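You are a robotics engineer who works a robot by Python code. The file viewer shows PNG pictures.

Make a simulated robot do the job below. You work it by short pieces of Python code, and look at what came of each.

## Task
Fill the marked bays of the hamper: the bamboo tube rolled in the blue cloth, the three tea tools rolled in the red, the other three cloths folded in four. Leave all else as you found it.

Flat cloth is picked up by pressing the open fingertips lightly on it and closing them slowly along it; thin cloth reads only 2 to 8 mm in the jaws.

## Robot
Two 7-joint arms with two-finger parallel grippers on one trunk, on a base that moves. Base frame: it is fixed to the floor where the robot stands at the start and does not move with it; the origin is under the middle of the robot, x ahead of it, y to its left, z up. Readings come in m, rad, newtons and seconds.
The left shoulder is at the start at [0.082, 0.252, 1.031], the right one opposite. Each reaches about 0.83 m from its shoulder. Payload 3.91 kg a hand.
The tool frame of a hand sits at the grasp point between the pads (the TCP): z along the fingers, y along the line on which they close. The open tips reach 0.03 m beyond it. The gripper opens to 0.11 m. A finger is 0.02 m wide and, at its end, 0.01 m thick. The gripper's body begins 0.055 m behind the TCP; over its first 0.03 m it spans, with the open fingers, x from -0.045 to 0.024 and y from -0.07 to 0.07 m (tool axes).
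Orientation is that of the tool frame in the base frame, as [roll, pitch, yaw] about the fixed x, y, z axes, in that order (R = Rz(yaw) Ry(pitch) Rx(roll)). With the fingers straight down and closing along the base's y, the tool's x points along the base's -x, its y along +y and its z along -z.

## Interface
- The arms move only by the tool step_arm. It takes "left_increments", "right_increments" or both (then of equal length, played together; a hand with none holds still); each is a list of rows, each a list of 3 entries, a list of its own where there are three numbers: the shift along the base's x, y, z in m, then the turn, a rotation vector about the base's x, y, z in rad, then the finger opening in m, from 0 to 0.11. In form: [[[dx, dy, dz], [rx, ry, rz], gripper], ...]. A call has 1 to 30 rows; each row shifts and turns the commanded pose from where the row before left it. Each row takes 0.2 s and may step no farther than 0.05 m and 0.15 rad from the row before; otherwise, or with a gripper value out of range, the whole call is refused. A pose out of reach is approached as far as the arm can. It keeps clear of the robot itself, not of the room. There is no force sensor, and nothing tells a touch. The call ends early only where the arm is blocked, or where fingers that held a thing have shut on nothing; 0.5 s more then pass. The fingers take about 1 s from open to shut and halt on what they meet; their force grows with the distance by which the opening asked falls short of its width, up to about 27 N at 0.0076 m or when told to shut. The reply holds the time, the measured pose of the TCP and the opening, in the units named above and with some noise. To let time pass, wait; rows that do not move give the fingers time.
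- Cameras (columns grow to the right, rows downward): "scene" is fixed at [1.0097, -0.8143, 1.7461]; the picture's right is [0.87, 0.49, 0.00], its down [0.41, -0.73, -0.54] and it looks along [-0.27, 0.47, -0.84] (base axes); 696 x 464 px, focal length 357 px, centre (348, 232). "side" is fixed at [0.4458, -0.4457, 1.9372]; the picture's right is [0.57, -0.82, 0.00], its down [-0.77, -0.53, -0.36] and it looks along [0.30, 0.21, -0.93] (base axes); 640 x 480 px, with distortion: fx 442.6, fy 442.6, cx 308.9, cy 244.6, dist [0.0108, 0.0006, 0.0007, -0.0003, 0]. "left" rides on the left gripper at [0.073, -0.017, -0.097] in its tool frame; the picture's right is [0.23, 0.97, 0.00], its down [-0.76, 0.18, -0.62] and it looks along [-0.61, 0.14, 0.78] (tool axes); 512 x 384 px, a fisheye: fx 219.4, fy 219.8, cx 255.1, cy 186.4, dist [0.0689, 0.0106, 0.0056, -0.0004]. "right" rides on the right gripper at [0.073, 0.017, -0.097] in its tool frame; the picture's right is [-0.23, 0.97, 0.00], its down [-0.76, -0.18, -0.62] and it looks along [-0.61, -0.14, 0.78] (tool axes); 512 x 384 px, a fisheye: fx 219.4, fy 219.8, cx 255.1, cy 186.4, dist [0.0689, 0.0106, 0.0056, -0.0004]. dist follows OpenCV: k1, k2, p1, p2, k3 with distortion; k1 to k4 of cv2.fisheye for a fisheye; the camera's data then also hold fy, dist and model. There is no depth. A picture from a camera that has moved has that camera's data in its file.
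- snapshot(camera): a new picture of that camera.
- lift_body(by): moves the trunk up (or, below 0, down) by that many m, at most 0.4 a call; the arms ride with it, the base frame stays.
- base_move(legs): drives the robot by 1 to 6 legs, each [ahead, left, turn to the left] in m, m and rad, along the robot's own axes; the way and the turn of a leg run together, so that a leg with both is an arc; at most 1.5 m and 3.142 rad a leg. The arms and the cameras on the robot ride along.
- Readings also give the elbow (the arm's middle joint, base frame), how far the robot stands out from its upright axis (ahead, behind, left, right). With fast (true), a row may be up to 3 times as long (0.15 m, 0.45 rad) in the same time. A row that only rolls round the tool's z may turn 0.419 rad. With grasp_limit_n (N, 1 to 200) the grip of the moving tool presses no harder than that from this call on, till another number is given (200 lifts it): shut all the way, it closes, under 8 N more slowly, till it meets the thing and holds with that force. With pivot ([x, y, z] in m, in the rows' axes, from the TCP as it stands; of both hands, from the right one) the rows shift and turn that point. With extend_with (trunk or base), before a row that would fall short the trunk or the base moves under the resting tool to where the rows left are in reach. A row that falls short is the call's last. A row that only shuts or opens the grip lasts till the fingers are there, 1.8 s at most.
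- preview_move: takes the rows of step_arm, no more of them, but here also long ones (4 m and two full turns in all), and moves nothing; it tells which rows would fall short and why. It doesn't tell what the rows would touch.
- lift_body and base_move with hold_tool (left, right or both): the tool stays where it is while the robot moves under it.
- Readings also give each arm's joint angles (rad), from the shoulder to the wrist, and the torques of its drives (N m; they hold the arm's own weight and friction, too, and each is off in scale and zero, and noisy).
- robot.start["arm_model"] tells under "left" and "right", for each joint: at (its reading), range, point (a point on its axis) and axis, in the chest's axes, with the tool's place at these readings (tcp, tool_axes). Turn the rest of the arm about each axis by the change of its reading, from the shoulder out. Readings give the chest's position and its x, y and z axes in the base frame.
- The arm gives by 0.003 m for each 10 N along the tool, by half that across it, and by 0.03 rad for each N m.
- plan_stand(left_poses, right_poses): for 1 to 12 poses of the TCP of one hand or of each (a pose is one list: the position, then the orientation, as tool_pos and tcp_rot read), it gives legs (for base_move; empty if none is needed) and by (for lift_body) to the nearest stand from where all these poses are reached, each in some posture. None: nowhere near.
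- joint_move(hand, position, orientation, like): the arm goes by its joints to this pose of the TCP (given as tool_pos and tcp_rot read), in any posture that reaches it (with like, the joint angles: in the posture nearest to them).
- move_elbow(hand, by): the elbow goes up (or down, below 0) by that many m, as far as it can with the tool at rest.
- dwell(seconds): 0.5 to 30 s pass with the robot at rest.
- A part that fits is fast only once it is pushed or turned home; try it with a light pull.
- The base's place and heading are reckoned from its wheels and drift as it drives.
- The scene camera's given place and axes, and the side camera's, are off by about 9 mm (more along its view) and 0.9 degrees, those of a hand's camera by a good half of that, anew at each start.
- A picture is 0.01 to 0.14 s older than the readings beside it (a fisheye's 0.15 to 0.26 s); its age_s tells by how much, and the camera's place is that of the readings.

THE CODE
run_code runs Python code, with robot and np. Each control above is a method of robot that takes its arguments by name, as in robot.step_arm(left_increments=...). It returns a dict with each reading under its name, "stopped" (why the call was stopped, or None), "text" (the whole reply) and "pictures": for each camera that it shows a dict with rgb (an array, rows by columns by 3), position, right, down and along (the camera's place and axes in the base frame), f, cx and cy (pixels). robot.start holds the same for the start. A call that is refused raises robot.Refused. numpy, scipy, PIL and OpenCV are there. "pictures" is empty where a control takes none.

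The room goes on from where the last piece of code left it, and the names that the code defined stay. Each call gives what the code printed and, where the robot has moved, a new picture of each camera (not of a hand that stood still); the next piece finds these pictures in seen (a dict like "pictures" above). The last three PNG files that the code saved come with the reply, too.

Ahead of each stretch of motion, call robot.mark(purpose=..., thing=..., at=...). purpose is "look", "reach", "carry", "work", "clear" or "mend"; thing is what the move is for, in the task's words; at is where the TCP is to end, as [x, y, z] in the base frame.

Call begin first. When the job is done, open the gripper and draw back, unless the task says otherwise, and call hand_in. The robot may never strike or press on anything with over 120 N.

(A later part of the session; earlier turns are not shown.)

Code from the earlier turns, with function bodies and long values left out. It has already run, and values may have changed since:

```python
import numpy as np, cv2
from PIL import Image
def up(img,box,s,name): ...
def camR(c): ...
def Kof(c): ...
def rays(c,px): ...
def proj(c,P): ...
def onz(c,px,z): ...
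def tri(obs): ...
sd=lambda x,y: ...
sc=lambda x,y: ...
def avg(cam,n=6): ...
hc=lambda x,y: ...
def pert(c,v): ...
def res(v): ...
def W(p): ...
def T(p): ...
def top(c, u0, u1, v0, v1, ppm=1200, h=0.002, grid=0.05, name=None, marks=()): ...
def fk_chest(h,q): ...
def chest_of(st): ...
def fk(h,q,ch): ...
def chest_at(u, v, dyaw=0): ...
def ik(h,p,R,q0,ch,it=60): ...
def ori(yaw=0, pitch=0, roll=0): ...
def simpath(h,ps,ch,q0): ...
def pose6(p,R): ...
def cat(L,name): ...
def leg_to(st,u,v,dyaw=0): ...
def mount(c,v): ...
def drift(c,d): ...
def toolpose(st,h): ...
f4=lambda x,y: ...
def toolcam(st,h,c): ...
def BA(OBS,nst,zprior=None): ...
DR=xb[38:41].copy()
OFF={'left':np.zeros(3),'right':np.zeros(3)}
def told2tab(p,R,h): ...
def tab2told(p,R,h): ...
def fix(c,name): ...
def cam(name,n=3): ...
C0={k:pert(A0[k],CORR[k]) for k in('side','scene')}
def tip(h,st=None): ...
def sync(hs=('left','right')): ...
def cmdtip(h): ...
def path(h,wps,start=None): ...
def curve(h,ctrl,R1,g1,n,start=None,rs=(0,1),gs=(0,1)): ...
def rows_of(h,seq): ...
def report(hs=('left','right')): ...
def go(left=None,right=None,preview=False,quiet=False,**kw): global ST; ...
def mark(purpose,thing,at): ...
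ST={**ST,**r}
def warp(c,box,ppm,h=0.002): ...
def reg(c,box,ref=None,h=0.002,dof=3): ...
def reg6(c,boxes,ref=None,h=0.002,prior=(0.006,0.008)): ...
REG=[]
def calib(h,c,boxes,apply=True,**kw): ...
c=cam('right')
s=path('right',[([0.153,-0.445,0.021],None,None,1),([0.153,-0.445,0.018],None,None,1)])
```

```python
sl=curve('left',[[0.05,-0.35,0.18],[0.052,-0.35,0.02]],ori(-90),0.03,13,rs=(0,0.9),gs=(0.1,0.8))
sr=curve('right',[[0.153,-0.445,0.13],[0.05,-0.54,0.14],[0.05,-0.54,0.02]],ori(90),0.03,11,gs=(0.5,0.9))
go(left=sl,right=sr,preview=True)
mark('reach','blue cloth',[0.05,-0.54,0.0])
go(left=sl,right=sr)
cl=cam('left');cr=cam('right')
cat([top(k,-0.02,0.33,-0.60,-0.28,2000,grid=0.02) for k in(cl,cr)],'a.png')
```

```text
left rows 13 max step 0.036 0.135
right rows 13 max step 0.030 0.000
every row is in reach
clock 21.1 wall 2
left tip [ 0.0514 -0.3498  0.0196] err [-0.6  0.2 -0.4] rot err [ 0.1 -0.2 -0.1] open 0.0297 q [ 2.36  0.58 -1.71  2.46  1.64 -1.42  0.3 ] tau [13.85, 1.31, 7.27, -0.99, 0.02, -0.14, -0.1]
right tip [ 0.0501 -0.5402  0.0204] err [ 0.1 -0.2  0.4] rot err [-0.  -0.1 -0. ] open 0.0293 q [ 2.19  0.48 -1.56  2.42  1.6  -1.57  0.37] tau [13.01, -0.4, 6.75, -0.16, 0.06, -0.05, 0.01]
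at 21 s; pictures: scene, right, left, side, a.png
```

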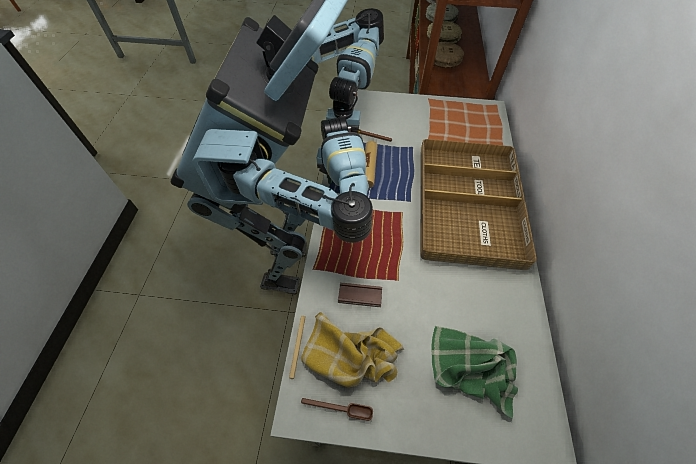

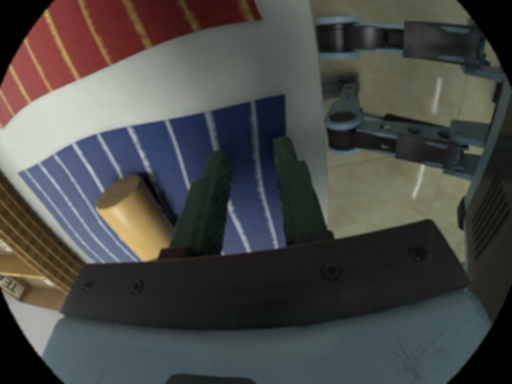

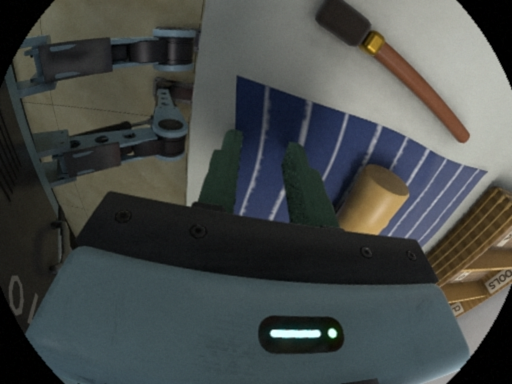

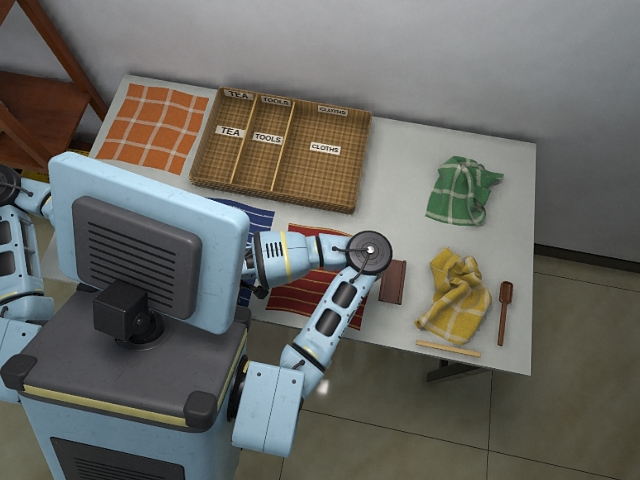

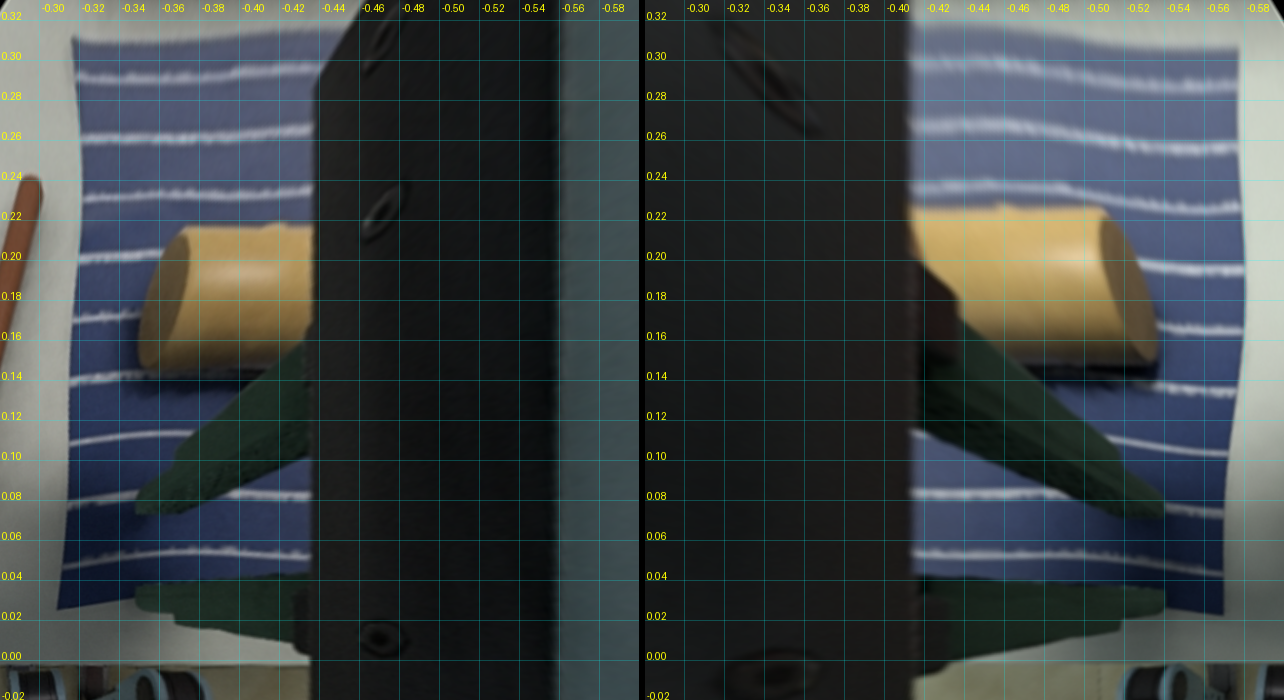

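```python
calib('left',cl,[(0.005,0.135,-0.34,-0.29),(0.24,0.32,-0.42,-0.312)])
calib('right',cr,[(0.005,0.125,-0.65,-0.565),(0.24,0.32,-0.65,-0.44),(0.12,0.24,-0.66,-0.56)])
report()
sl=path('left',[([0.0535,-0.35,0.007],None,None,1),([0.0535,-0.35,0.0005],None,None,2)])
sr=path('right',[([0.05,-0.54,0.007],None,None,1),([0.05,-0.54,0.0005],None,None,2)])
go(left=sl,right=sr)
```

```text
left reg [ 0.001  -0.0016 -0.001  -0.0007 -0.0007 -0.001 ] rms 0.26 2926 -> OFF [ 0.001  -0.0018 -0.0009]
right reg [ 0.0006 -0.0002  0.0003 -0.0037  0.0027  0.0019] rms 0.22 6221 -> OFF [ 0.0017 -0.0016  0.0013]
left tip [ 0.0524 -0.3515  0.0187] err [-0.6  0.2 -0.4] rot err [ 0.1 -0.2 -0.1] open 0.0297 q [ 2.36  0.58 -1.71  2.46  1.64 -1.42  0.3 ] tau [13.85, 1.31, 7.27, -0.99, 0.02, -0.14, -0.1]
right tip [ 0.0503 -0.5408  0.0204] err [ 0.1 -0.2  0.4] rot err [-0.  -0.1 -0. ] open 0.0293 q [ 2.19  0.48 -1.56  2.42  1.6  -1.57  0.37] tau [13.01, -0.4, 6.75, -0.16, 0.06, -0.05, 0.01]
clock 22.0 wall 1
left tip [ 0.0535 -0.35    0.0008] err [0.  0.  0.3] rot err [ 0.1 -0.2  0.1] open 0.0297 q [ 2.32  0.58 -1.75  2.46  1.57 -1.41  0.3 ] tau [12.75, 0.17, 6.69, -0.06, -0.14, 0.0, -0.03]
right tip [ 0.0499 -0.5398  0.0019] err [-0.1  0.2  1.4] rot err [-0. -0. -0.] open 0.0293 q [ 2.15  0.47 -1.6   2.41  1.54 -1.56  0.37] tau [11.66, 0.13, 5.56, 0.64, -0.12, 0.1, 0.01]
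at 22 s; pictures: scene, right, left, side
```

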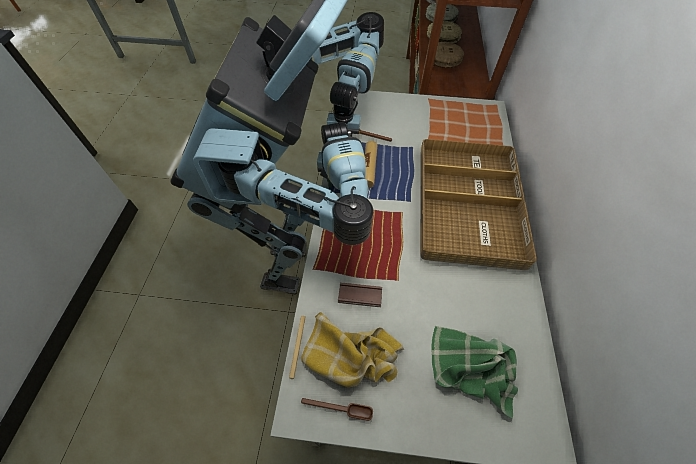

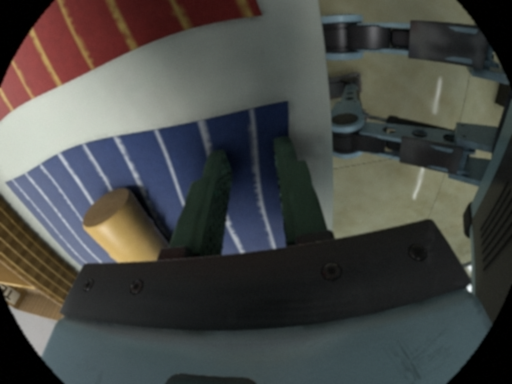

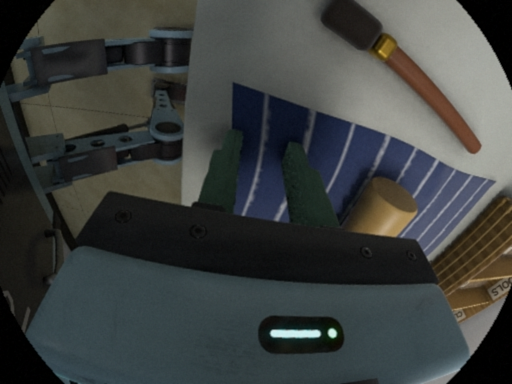

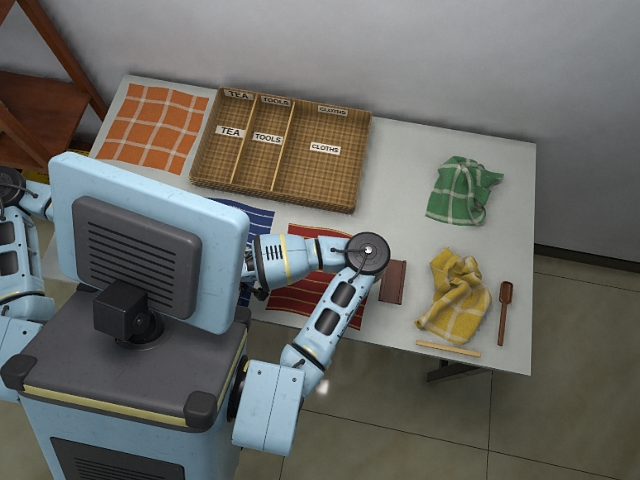

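```python
mark('work','blue cloth',[0.062,-0.54,0.0])
sl=path('left',[([0.0535,-0.35,-0.001],None,None,1),([0.0655,-0.35,-0.001],None,0.0,5),(None,None,None,1)])
sr=path('right',[([0.05,-0.54,0.0003],None,None,1),([0.062,-0.54,0.0003],None,0.0,5),(None,None,None,1)])
go(left=sl,right=sr,grasp_limit_n=200)
def hands(box=(100,40,420,260),s=2.4,name='a.png',hs=('left','right')):
    x0,y0,x1,y1=box; L=[]; out={}
    for h in hs:
        c=cam(h); out[h]=c; g=(255*(c['rgb'][y0:y1,x0:x1]/255.)**0.75).astype(np.uint8)
        L.append(Image.fromarray(g).resize((int((x1-x0)*s),int((y1-y0)*s)),Image.LANCZOS))
    cat(L,name); return out
HC=hands()
```

```text
clock 23.7 wall 5
left tip [ 0.0649 -0.3501  0.0005] err [-0.6 -0.1  1.5] rot err [ 0.   0.1 -0.2] open 0.0018 q [ 2.31  0.59 -1.75  2.42  1.58 -1.41  0.25] tau [12.31, 1.31, 6.21, -0.68, -0.3, -0.29, -0.16]
right tip [ 0.0615 -0.5394  0.002 ] err [-0.5  0.6  1.7] rot err [0.3 0.1 0. ] open 0.0018 q [ 2.15  0.49 -1.59  2.38  1.54 -1.56  0.32] tau [12.71, 0.14, 5.84, 0.35, -0.14, -0.23, 0.01]
at 24 s; pictures: scene, right, left, side, a.png
```

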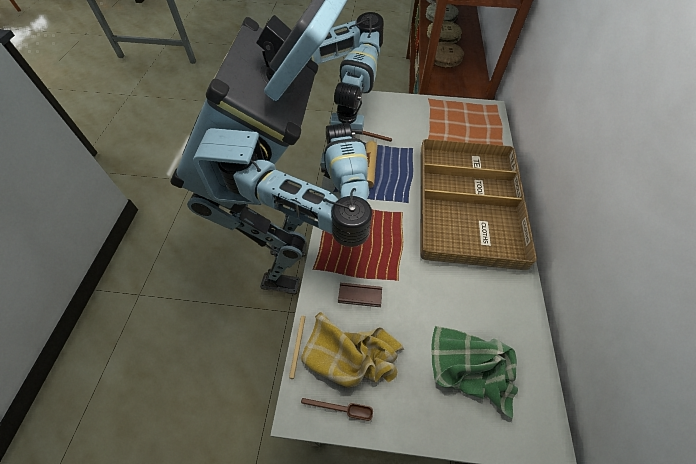

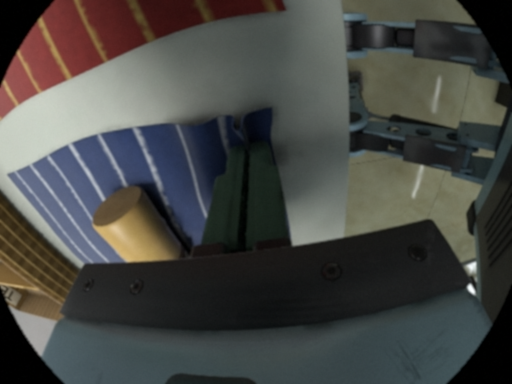

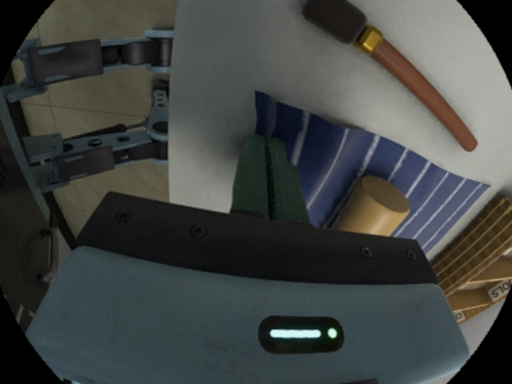

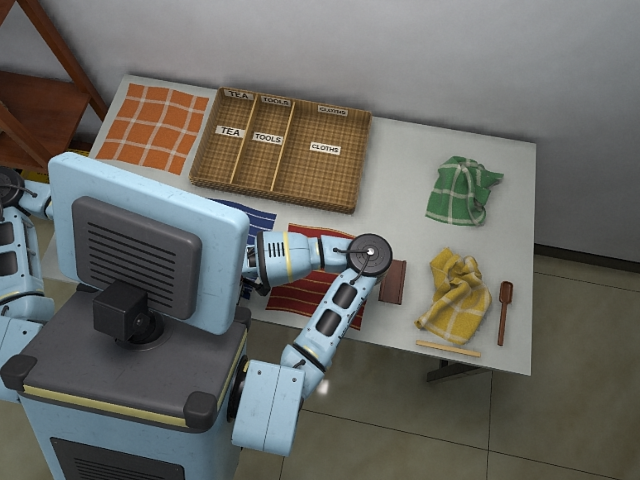

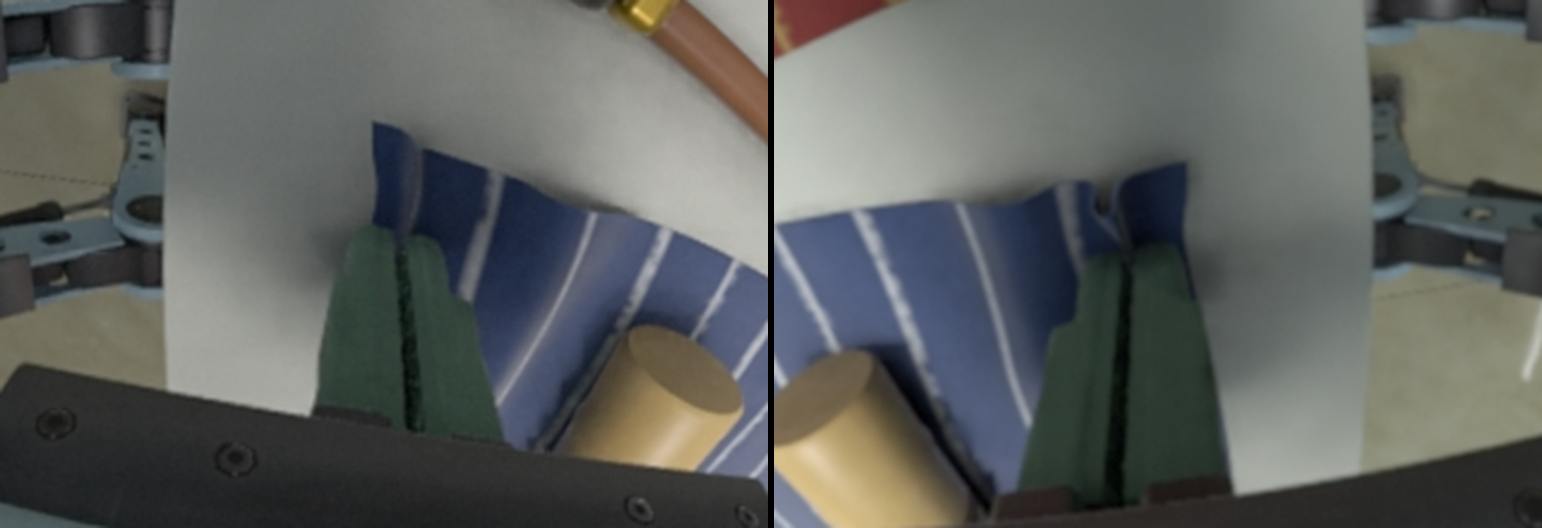

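```python
def invol(uc,zc,r,L,a): return np.array([uc-r*np.sin(a)-(L-r*a)*np.cos(a), zc-r*np.cos(a)+(L-r*a)*np.sin(a)])
pts=[invol(0.158,0.0245,0.0235,0.089,np.radians(a)) for a in(10,24,40,57,76,97,122,150)]+[np.array([0.179,0.053]),np.array([0.183,0.051])]
print(np.round(pts,3).tolist())
sl=[(np.array([p[0]+0.001,-0.35,p[1]]),ori(-90),0.0) for p in pts]
sr=[(np.array([p[0]-0.001,-0.54,p[1]]),ori(90),0.0) for p in pts]
mark('work','blue cloth',[0.183,-0.54,0.051])
go(left=sl,right=sr)
HC=hands()
```

```text
[[0.07, 0.016], [0.076, 0.035], [0.087, 0.053], [0.103, 0.067], [0.121, 0.075], [0.141, 0.076], [0.159, 0.07], [0.17, 0.059], [0.179, 0.053], [0.183, 0.051]]
clock 26.2 wall 10
left tip [ 0.1837 -0.3498  0.0511] err [-0.3  0.2  0.1] rot err [ 0.   0.1 -0.2] open 0.0018 q [ 2.36  0.58 -1.67  2.03  1.72 -1.51 -0.15] tau [16.1, 1.32, 8.65, -1.05, -0.12, -0.16, -0.11]
right tip [ 0.1822 -0.5402  0.0508] err [ 0.2 -0.2 -0.2] rot err [-0.1  0.   0.1] open 0.0018 q [ 2.23  0.49 -1.52  1.99  1.65 -1.62 -0.07] tau [15.88, 0.43, 7.99, -0.06, -0.01, -0.13, 0.05]
at 27 s; pictures: scene, right, left, side, a.png
```

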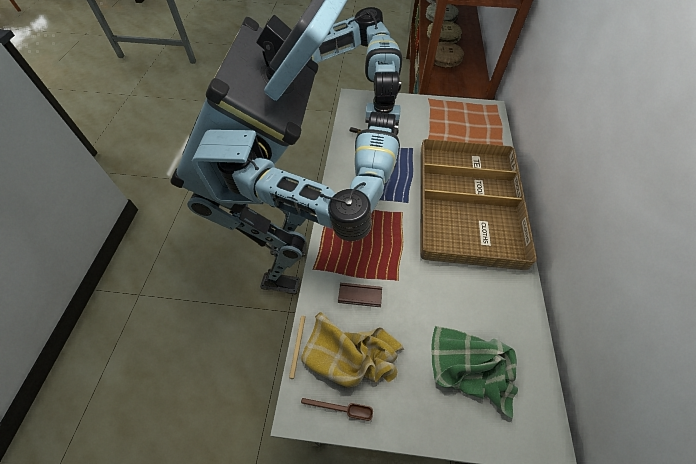

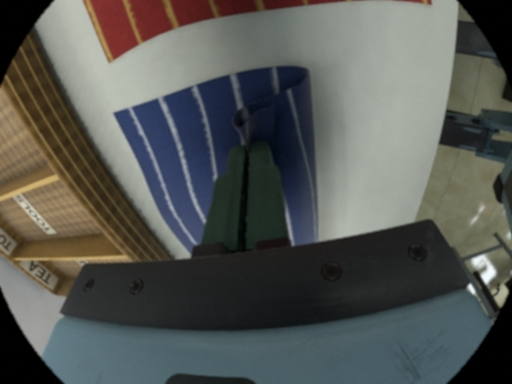

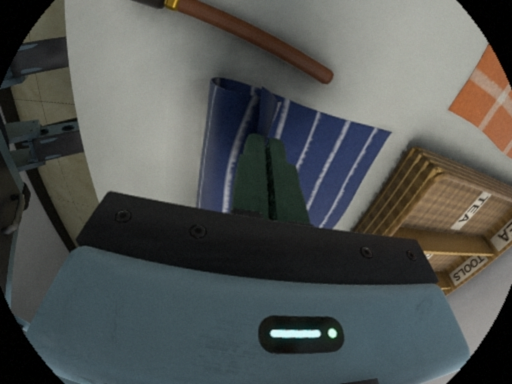

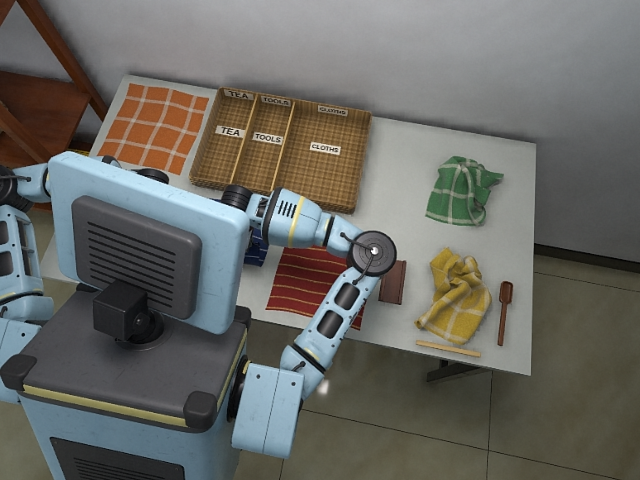

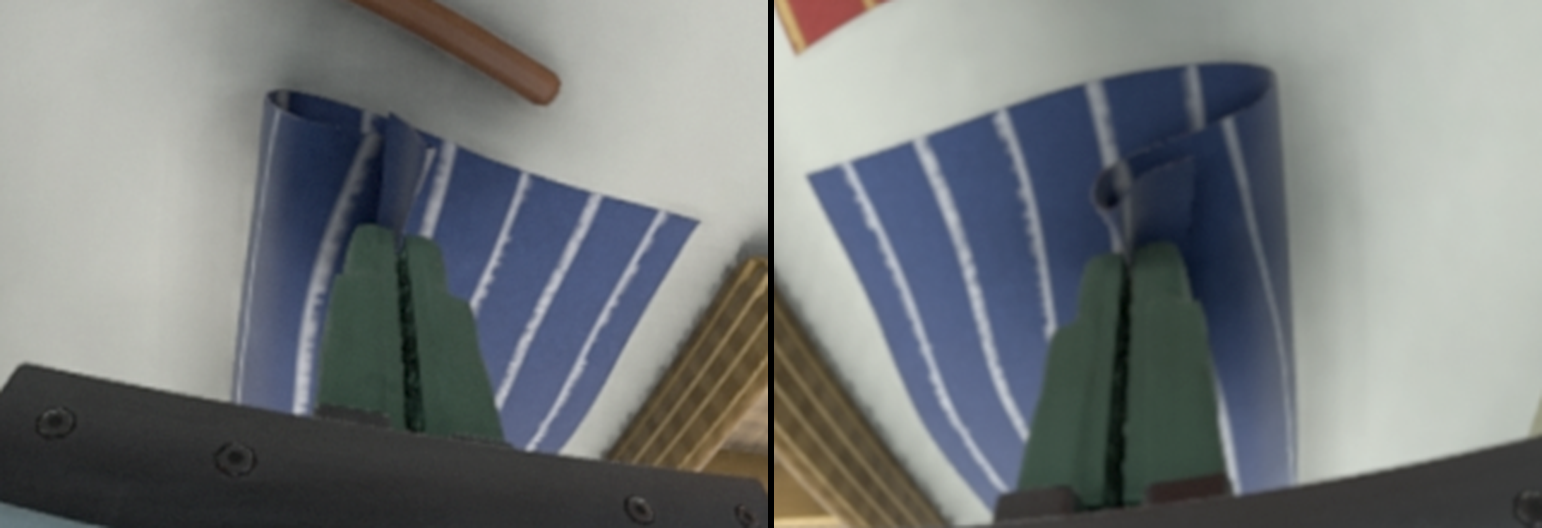

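```python
def tops(box=(0.08,0.33,-0.60,-0.28),h=0.002,ppm=2300,name='a.png',hs=('left','right'),gam=0.75,C=None,grid=0.02,marks=()):
    L=[]
    for k in hs:
        c=dict((C or HC)[k]); c['rgb']=(255*(c['rgb']/255.)**gam).astype(np.uint8); L.append(top(c,*box,ppm,h=h,grid=grid,marks=marks))
    cat(L,name)
tops(h=0.024); tops(h=0.002,name='b.png'); print([T(HC[h]['position']).round(3) for h in HC])
```

```text
[array([ 0.164, -0.279,  0.183]), array([ 0.163, -0.608,  0.171])]
at 27 s; pictures: a.png, b.png
```

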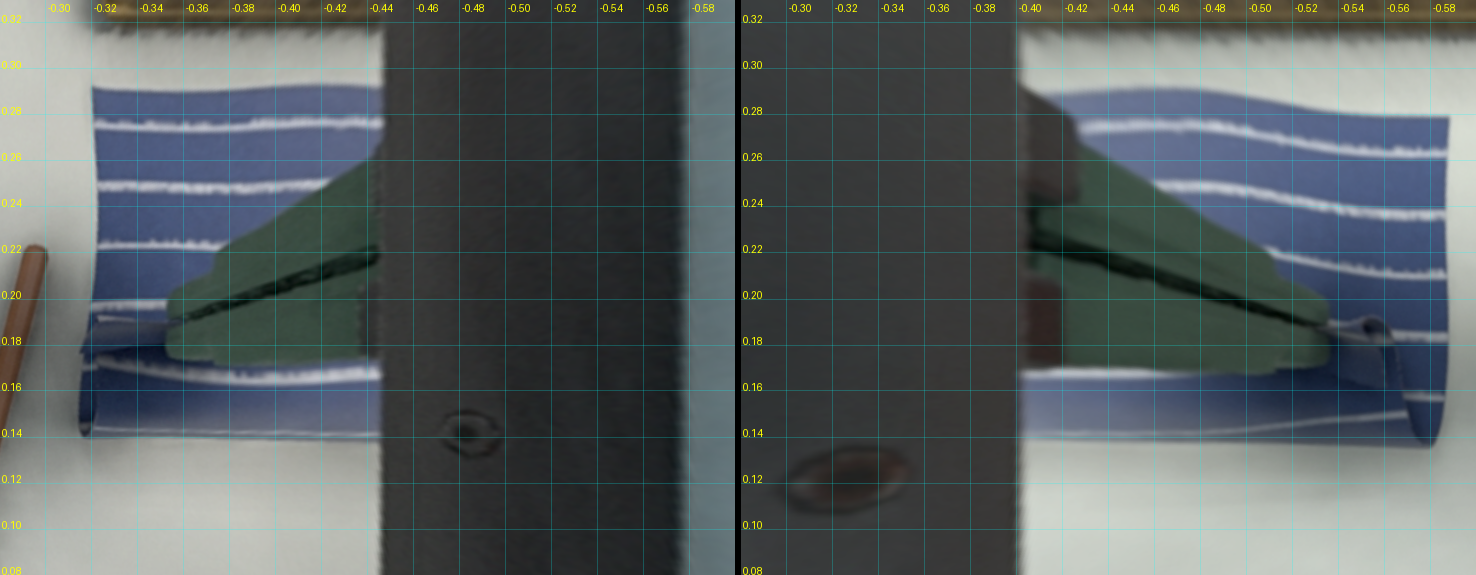

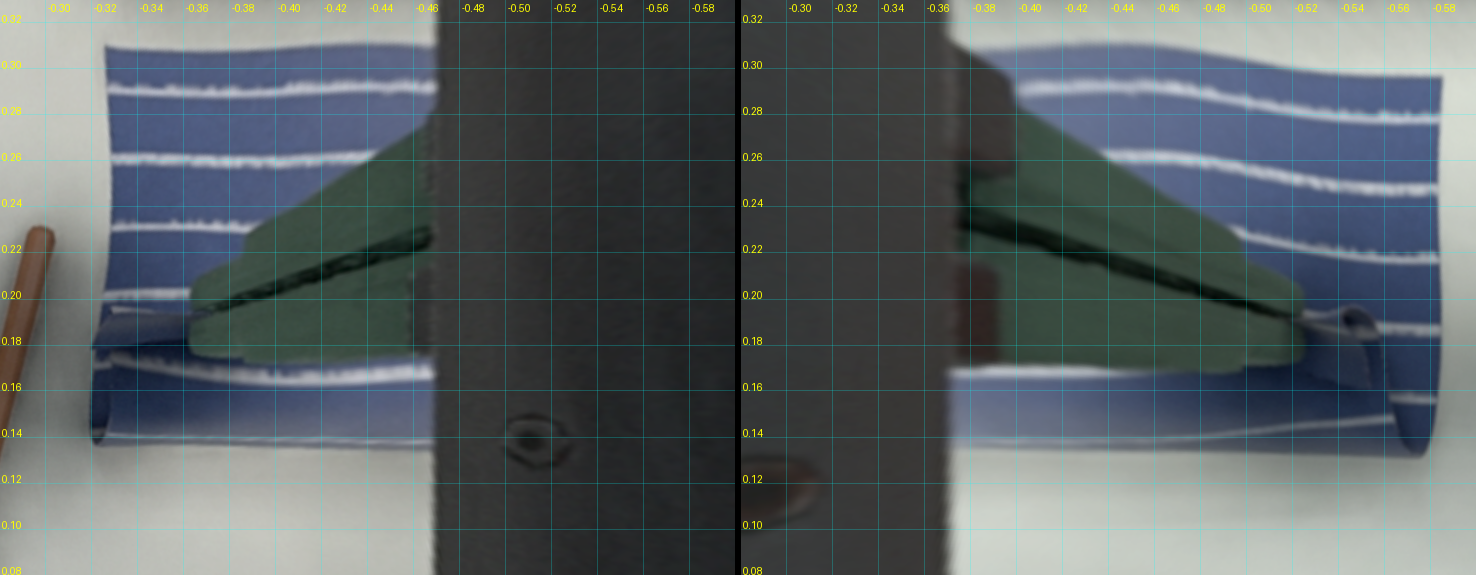

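```python
sl=path('left',[([0.188,-0.35,0.054],None,0.03,2),([0.176,-0.362,0.064],None,0.072,2)])
sr=path('right',[([0.186,-0.54,0.054],None,0.03,2),([0.174,-0.528,0.064],None,0.072,2)])
go(left=sl,right=sr)
HC=hands(); tops(h=0.024,name='b.png')
```

```text
clock 27.9 wall 5
left tip [ 0.1759 -0.362   0.0645] err [-0.1  0.   0.5] rot err [-0.  -0.  -0.2] open 0.0717 q [ 2.38  0.55 -1.65  2.03  1.75 -1.52 -0.11] tau [15.93, 0.79, 8.69, -0.84, -0.13, -0.01, -0.1]
right tip [ 0.174  -0.5278  0.0643] err [-0.   0.2  0.3] rot err [-0.1  0.1  0.1] open 0.0715 q [ 2.25  0.46 -1.5   1.99  1.68 -1.64 -0.03] tau [15.4, 0.13, 7.9, -0.51, 0.05, 0.04, -0.02]
at 28 s; pictures: scene, right, left, side, a.png, b.png
```

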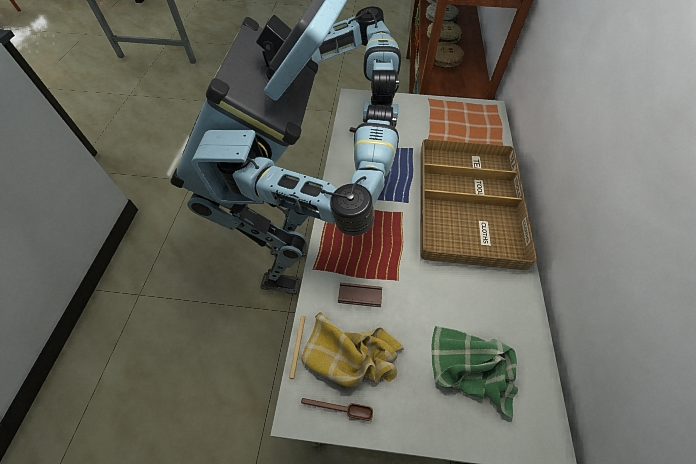

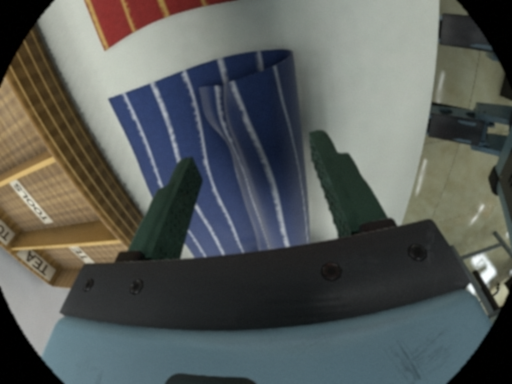

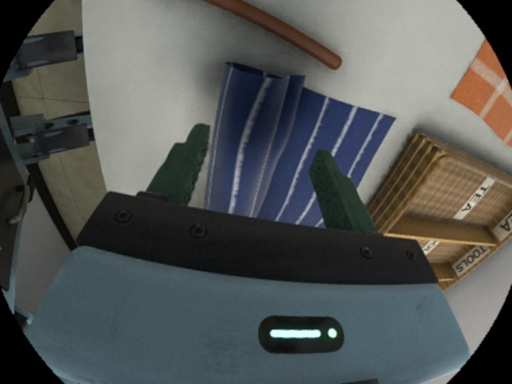

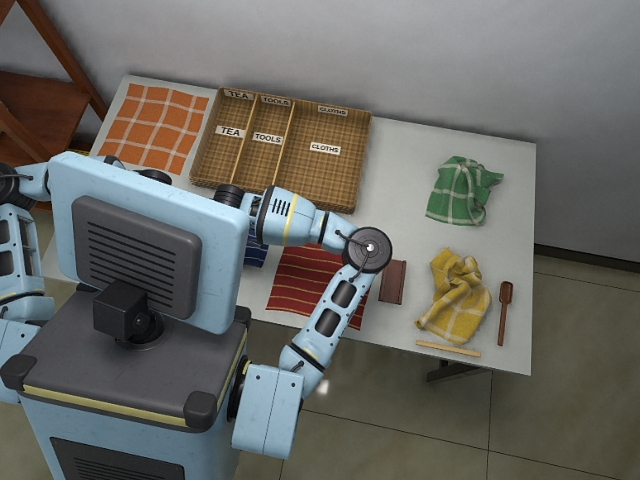

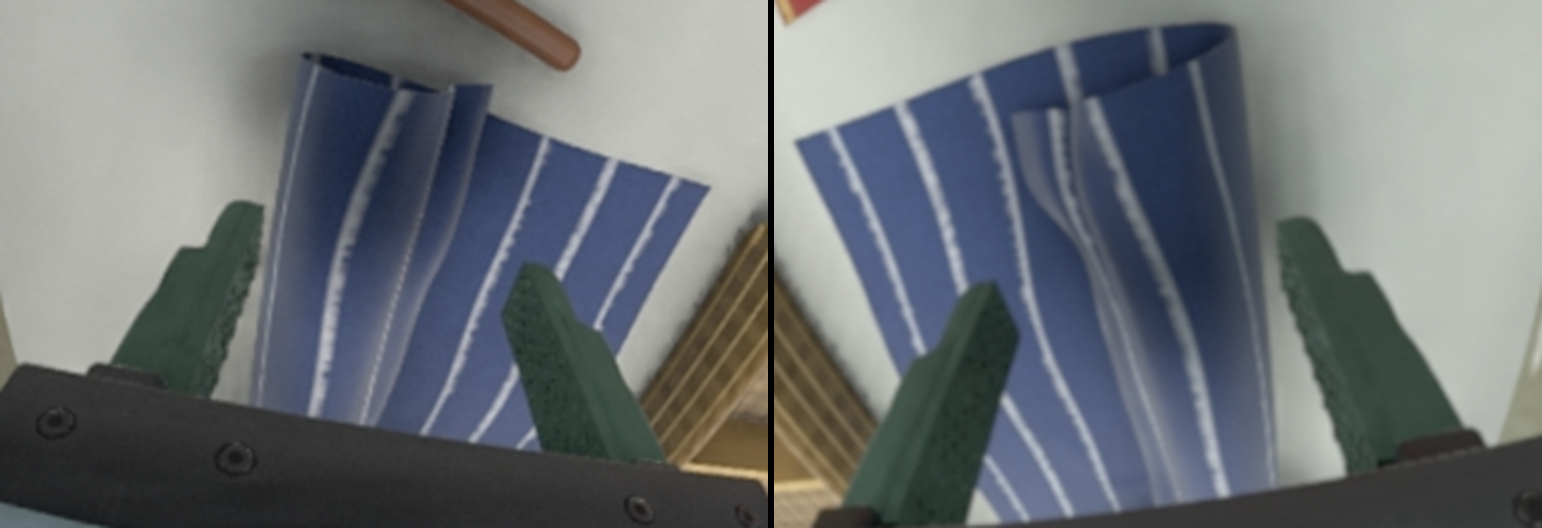

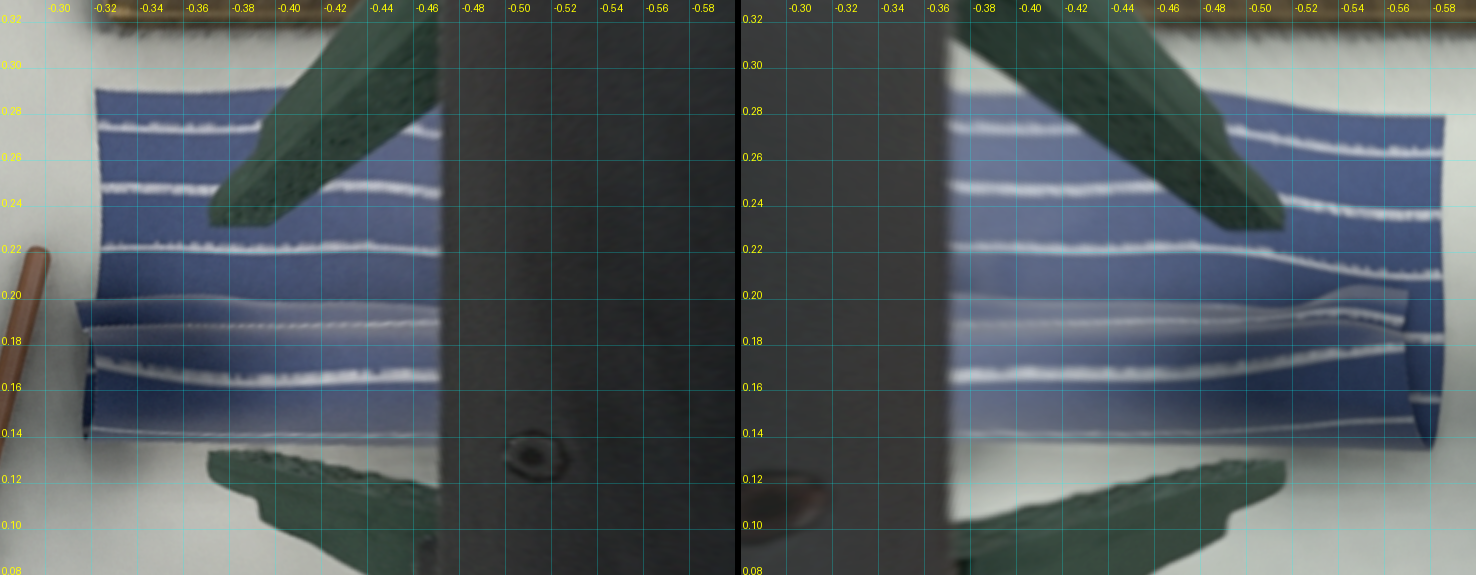

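```python
OFF['right'][2]-=0.001; OFF['left'][2]+=0.0005
YW={'left':-90,'right':90}
def rp(h,v,uc,zc,th,e,s,g):
    t=np.radians(th); d=np.array([np.sin(t),0,-np.cos(t)]); n=np.array([np.cos(t),0,np.sin(t)])
    return (np.array([uc,v,zc])+e*d+s*n,ori(YW[h],th),g)
VV={'left':-0.375,'right':-0.515}; UC={'left':0.1635,'right':0.162}
def blend(h,target,n):
    return path(h,[(target[0],target[1],target[2],n)])
sq={}
for h in VV:
    s=blend(h,rp(h,VV[h],UC[h],0.0235,30,-0.022,0.006,0.072),4)
    s+=[rp(h,VV[h],UC[h],0.0235,36,-0.010,0.006,0.068),rp(h,VV[h],UC[h],0.0235,38,-0.001,0.006,0.066)]
    sq[h]=s
go(**sq,preview=True)
```

```text
left rows 6 max step 0.012 0.131
right rows 6 max step 0.012 0.131
every row is in reach
at 28 s; pictures: scene, side
```

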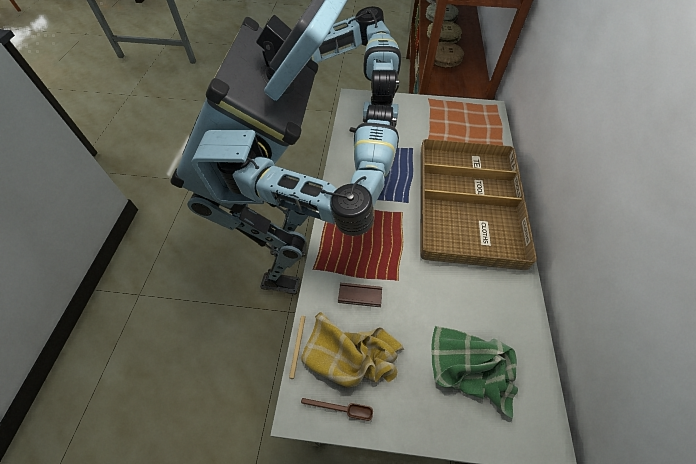

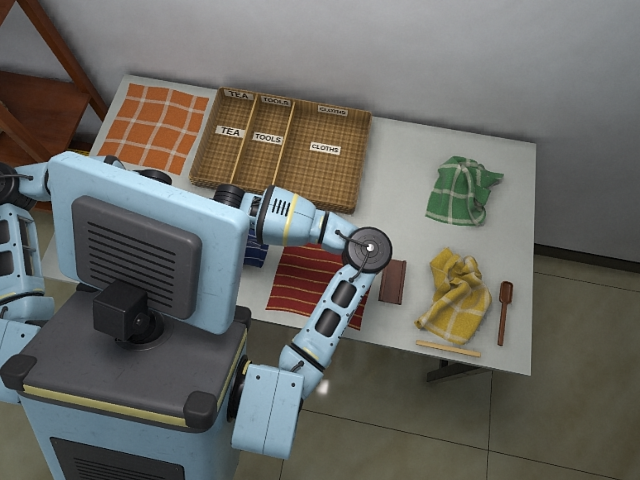

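```python
mark('work','bamboo tube in the blue cloth',[0.165,-0.515,0.025])
go(**sq)
HC=hands(); tops(h=0.0235,name='b.png')
```

```text
clock 29.7 wall 4
left tip [ 0.167  -0.3752  0.0278] err [-0.6 -0.2 -0.2] rot err [-0.3 -0.   0.1] open 0.0656 q [ 2.4   0.42 -1.9   2.47  0.94 -1.58  0.54] tau [14.24, 0.78, 6.79, -0.01, -0.65, -0.51, -0.07]
right tip [ 0.1658 -0.5144  0.0288] err [-0.3  0.6  0.8] rot err [ 0.2 -0.1  0.3] open 0.0675 q [ 2.28  0.34 -1.78  2.41  0.93 -1.7   0.51] tau [13.24, 0.41, 6.53, 0.47, -0.54, -0.25, -0.04]
at 30 s; pictures: scene, right, left, side, a.png, b.png
```

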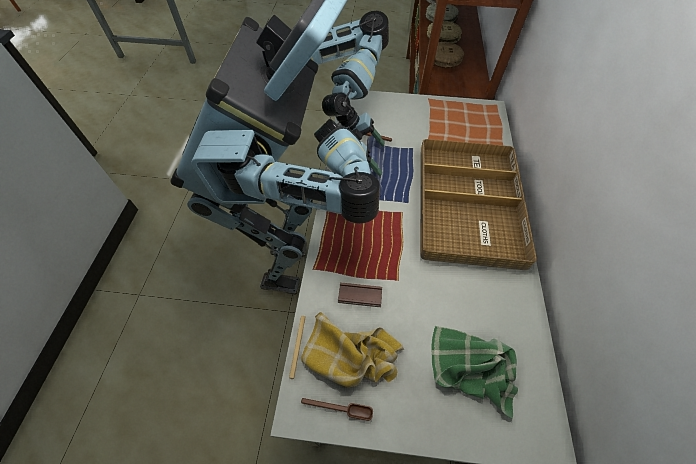

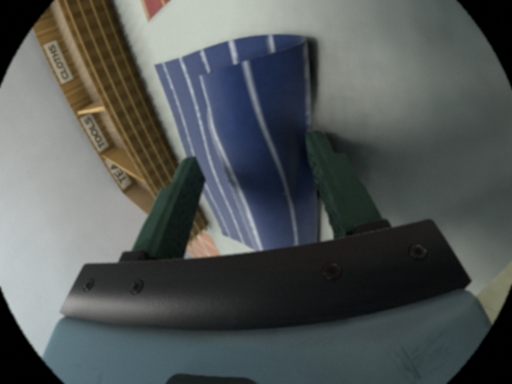

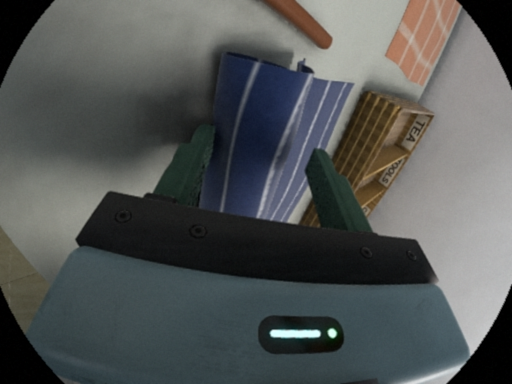

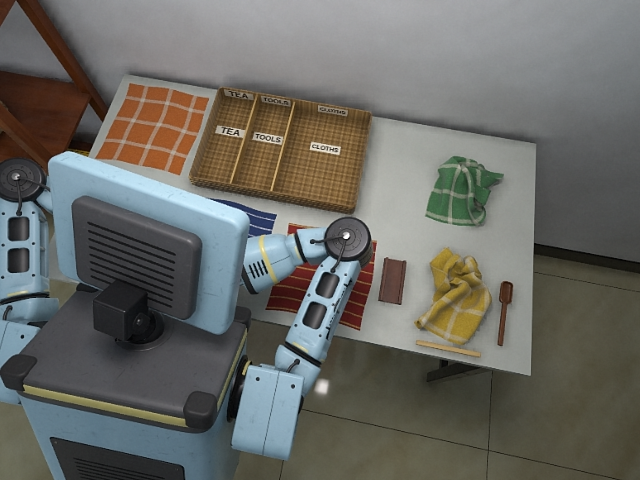

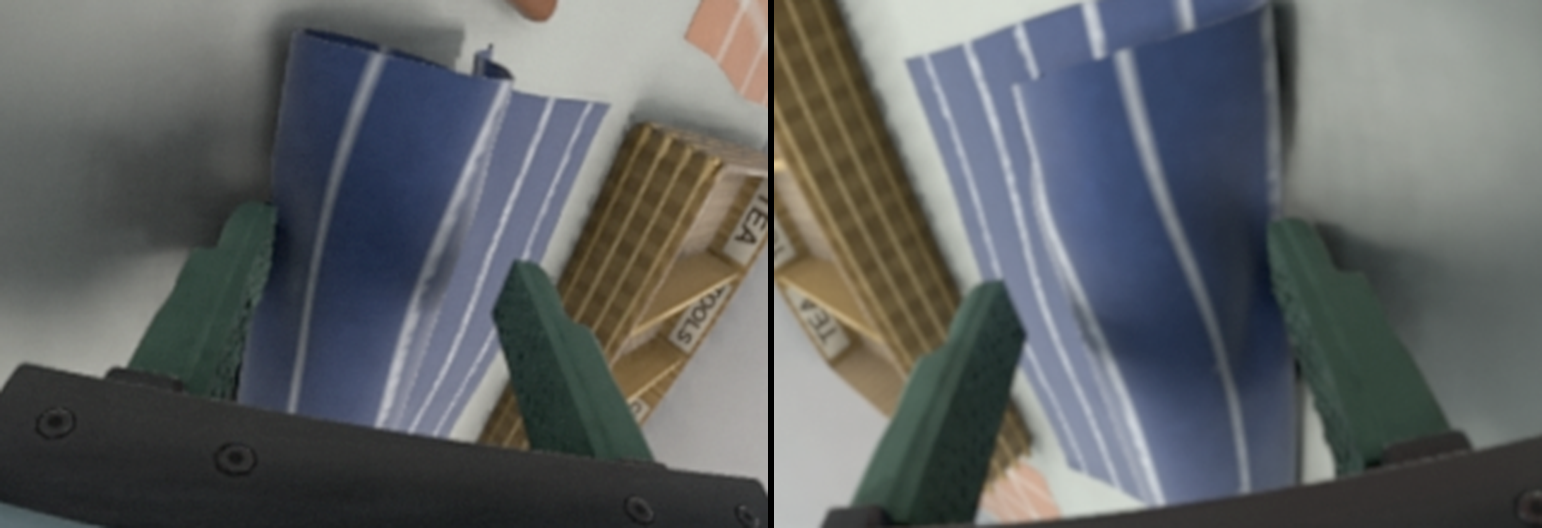

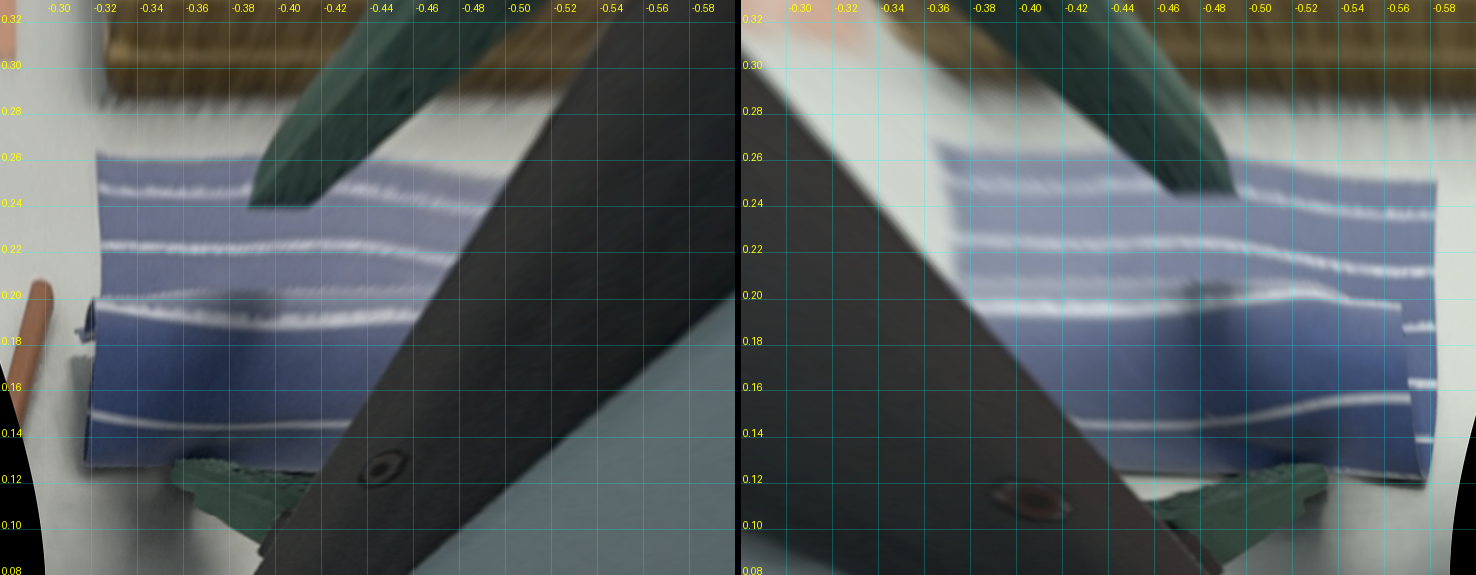

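```python
def closeon(UC,zc,th,g0=0.054,e=0.002,lim=12,lo=0.042):
    sq={h:[rp(h,VV[h],UC[h],zc,th,e-0.001,0.002,g0),rp(h,VV[h],UC[h],zc,th,e,0,0.04),rp(h,VV[h],UC[h],zc,th,e,0,0.0)] for h in VV}
    go(**sq,grasp_limit_n=lim)
    assert all(ST[h+'_opening']>lo for h in VV)
closeon(UC,0.0235,38)
n=10; ths=np.linspace(38,-38,n+1)[1:]
lift=[0.004,0.009,0.013,0.015,0.015,0.014,0.011,0.008,0.005,0.002]
sq={h:[rp(h,VV[h],UC[h]+0.015*min(1,(i+1)/6),0.0235+lift[i],ths[i],0.002,0,0.0) for i in range(n)] for h in VV}
go(**sq,preview=True)
```

```text
clock 31.4 wall 6
left tip [ 0.1642 -0.3747  0.0219] err [-0.5  0.3 -0. ] rot err [-0.2 -0.1  0.1] open 0.0464 q [ 2.39  0.42 -1.91  2.48  0.92 -1.59  0.55] tau [14.06, 0.53, 7.33, -0.15, -0.55, -0.4, -0.05]
right tip [ 0.1632 -0.5149  0.0229] err [-0.1  0.1  0.9] rot err [ 0.1 -0.3 -0. ] open 0.0464 q [ 2.26  0.33 -1.79  2.41  0.92 -1.72  0.52] tau [12.78, -0.61, 5.7, 0.53, -0.07, 0.03, -0.07]
left rows 10 max step 0.009 0.133
right rows 10 max step 0.009 0.133
every row is in reach
at 31 s; pictures: scene, right, left, side
```

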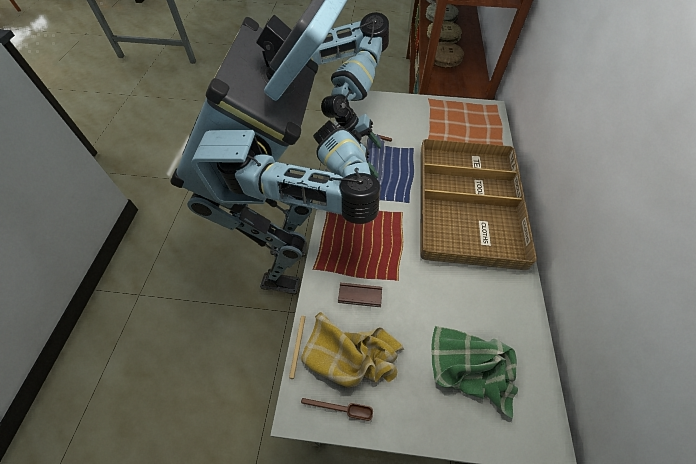

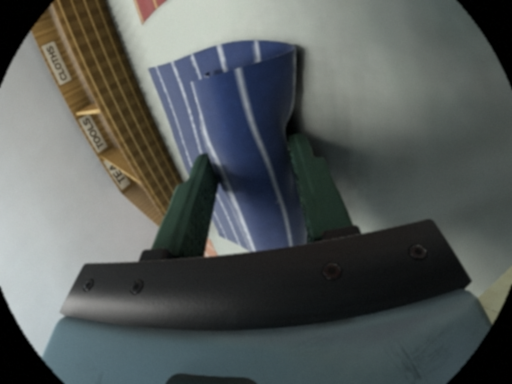

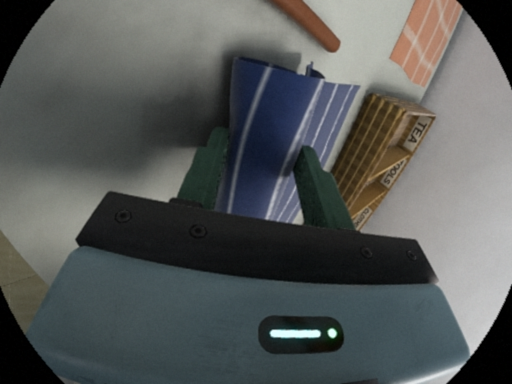

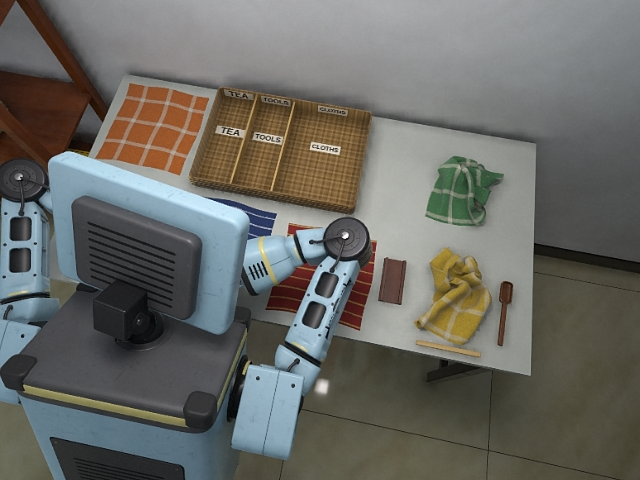

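```python
go(**sq)
HC=hands(); tops(h=0.002,name='b.png')
```

```text
clock 33.9 wall 13
left tip [ 0.1776 -0.3744  0.0248] err [0.3 0.6 0.9] rot err [-0.5  0.5 -0.1] open 0.0462 q [ 2.18  0.36 -1.69  1.45  2.19 -1.77 -0.47] tau [19.86, -0.55, 10.07, -0.71, 0.6, 0.51, -0.03]
right tip [ 0.1762 -0.5156  0.0242] err [ 0.4 -0.6  0.3] rot err [ 0.  0. -0.] open 0.0462 q [ 2.07  0.29 -1.53  1.41  2.09 -1.84 -0.36] tau [19.02, -1.89, 8.86, 1.74, 1.29, 0.49, -0.15]
at 34 s; pictures: scene, right, left, side, a.png, b.png
```

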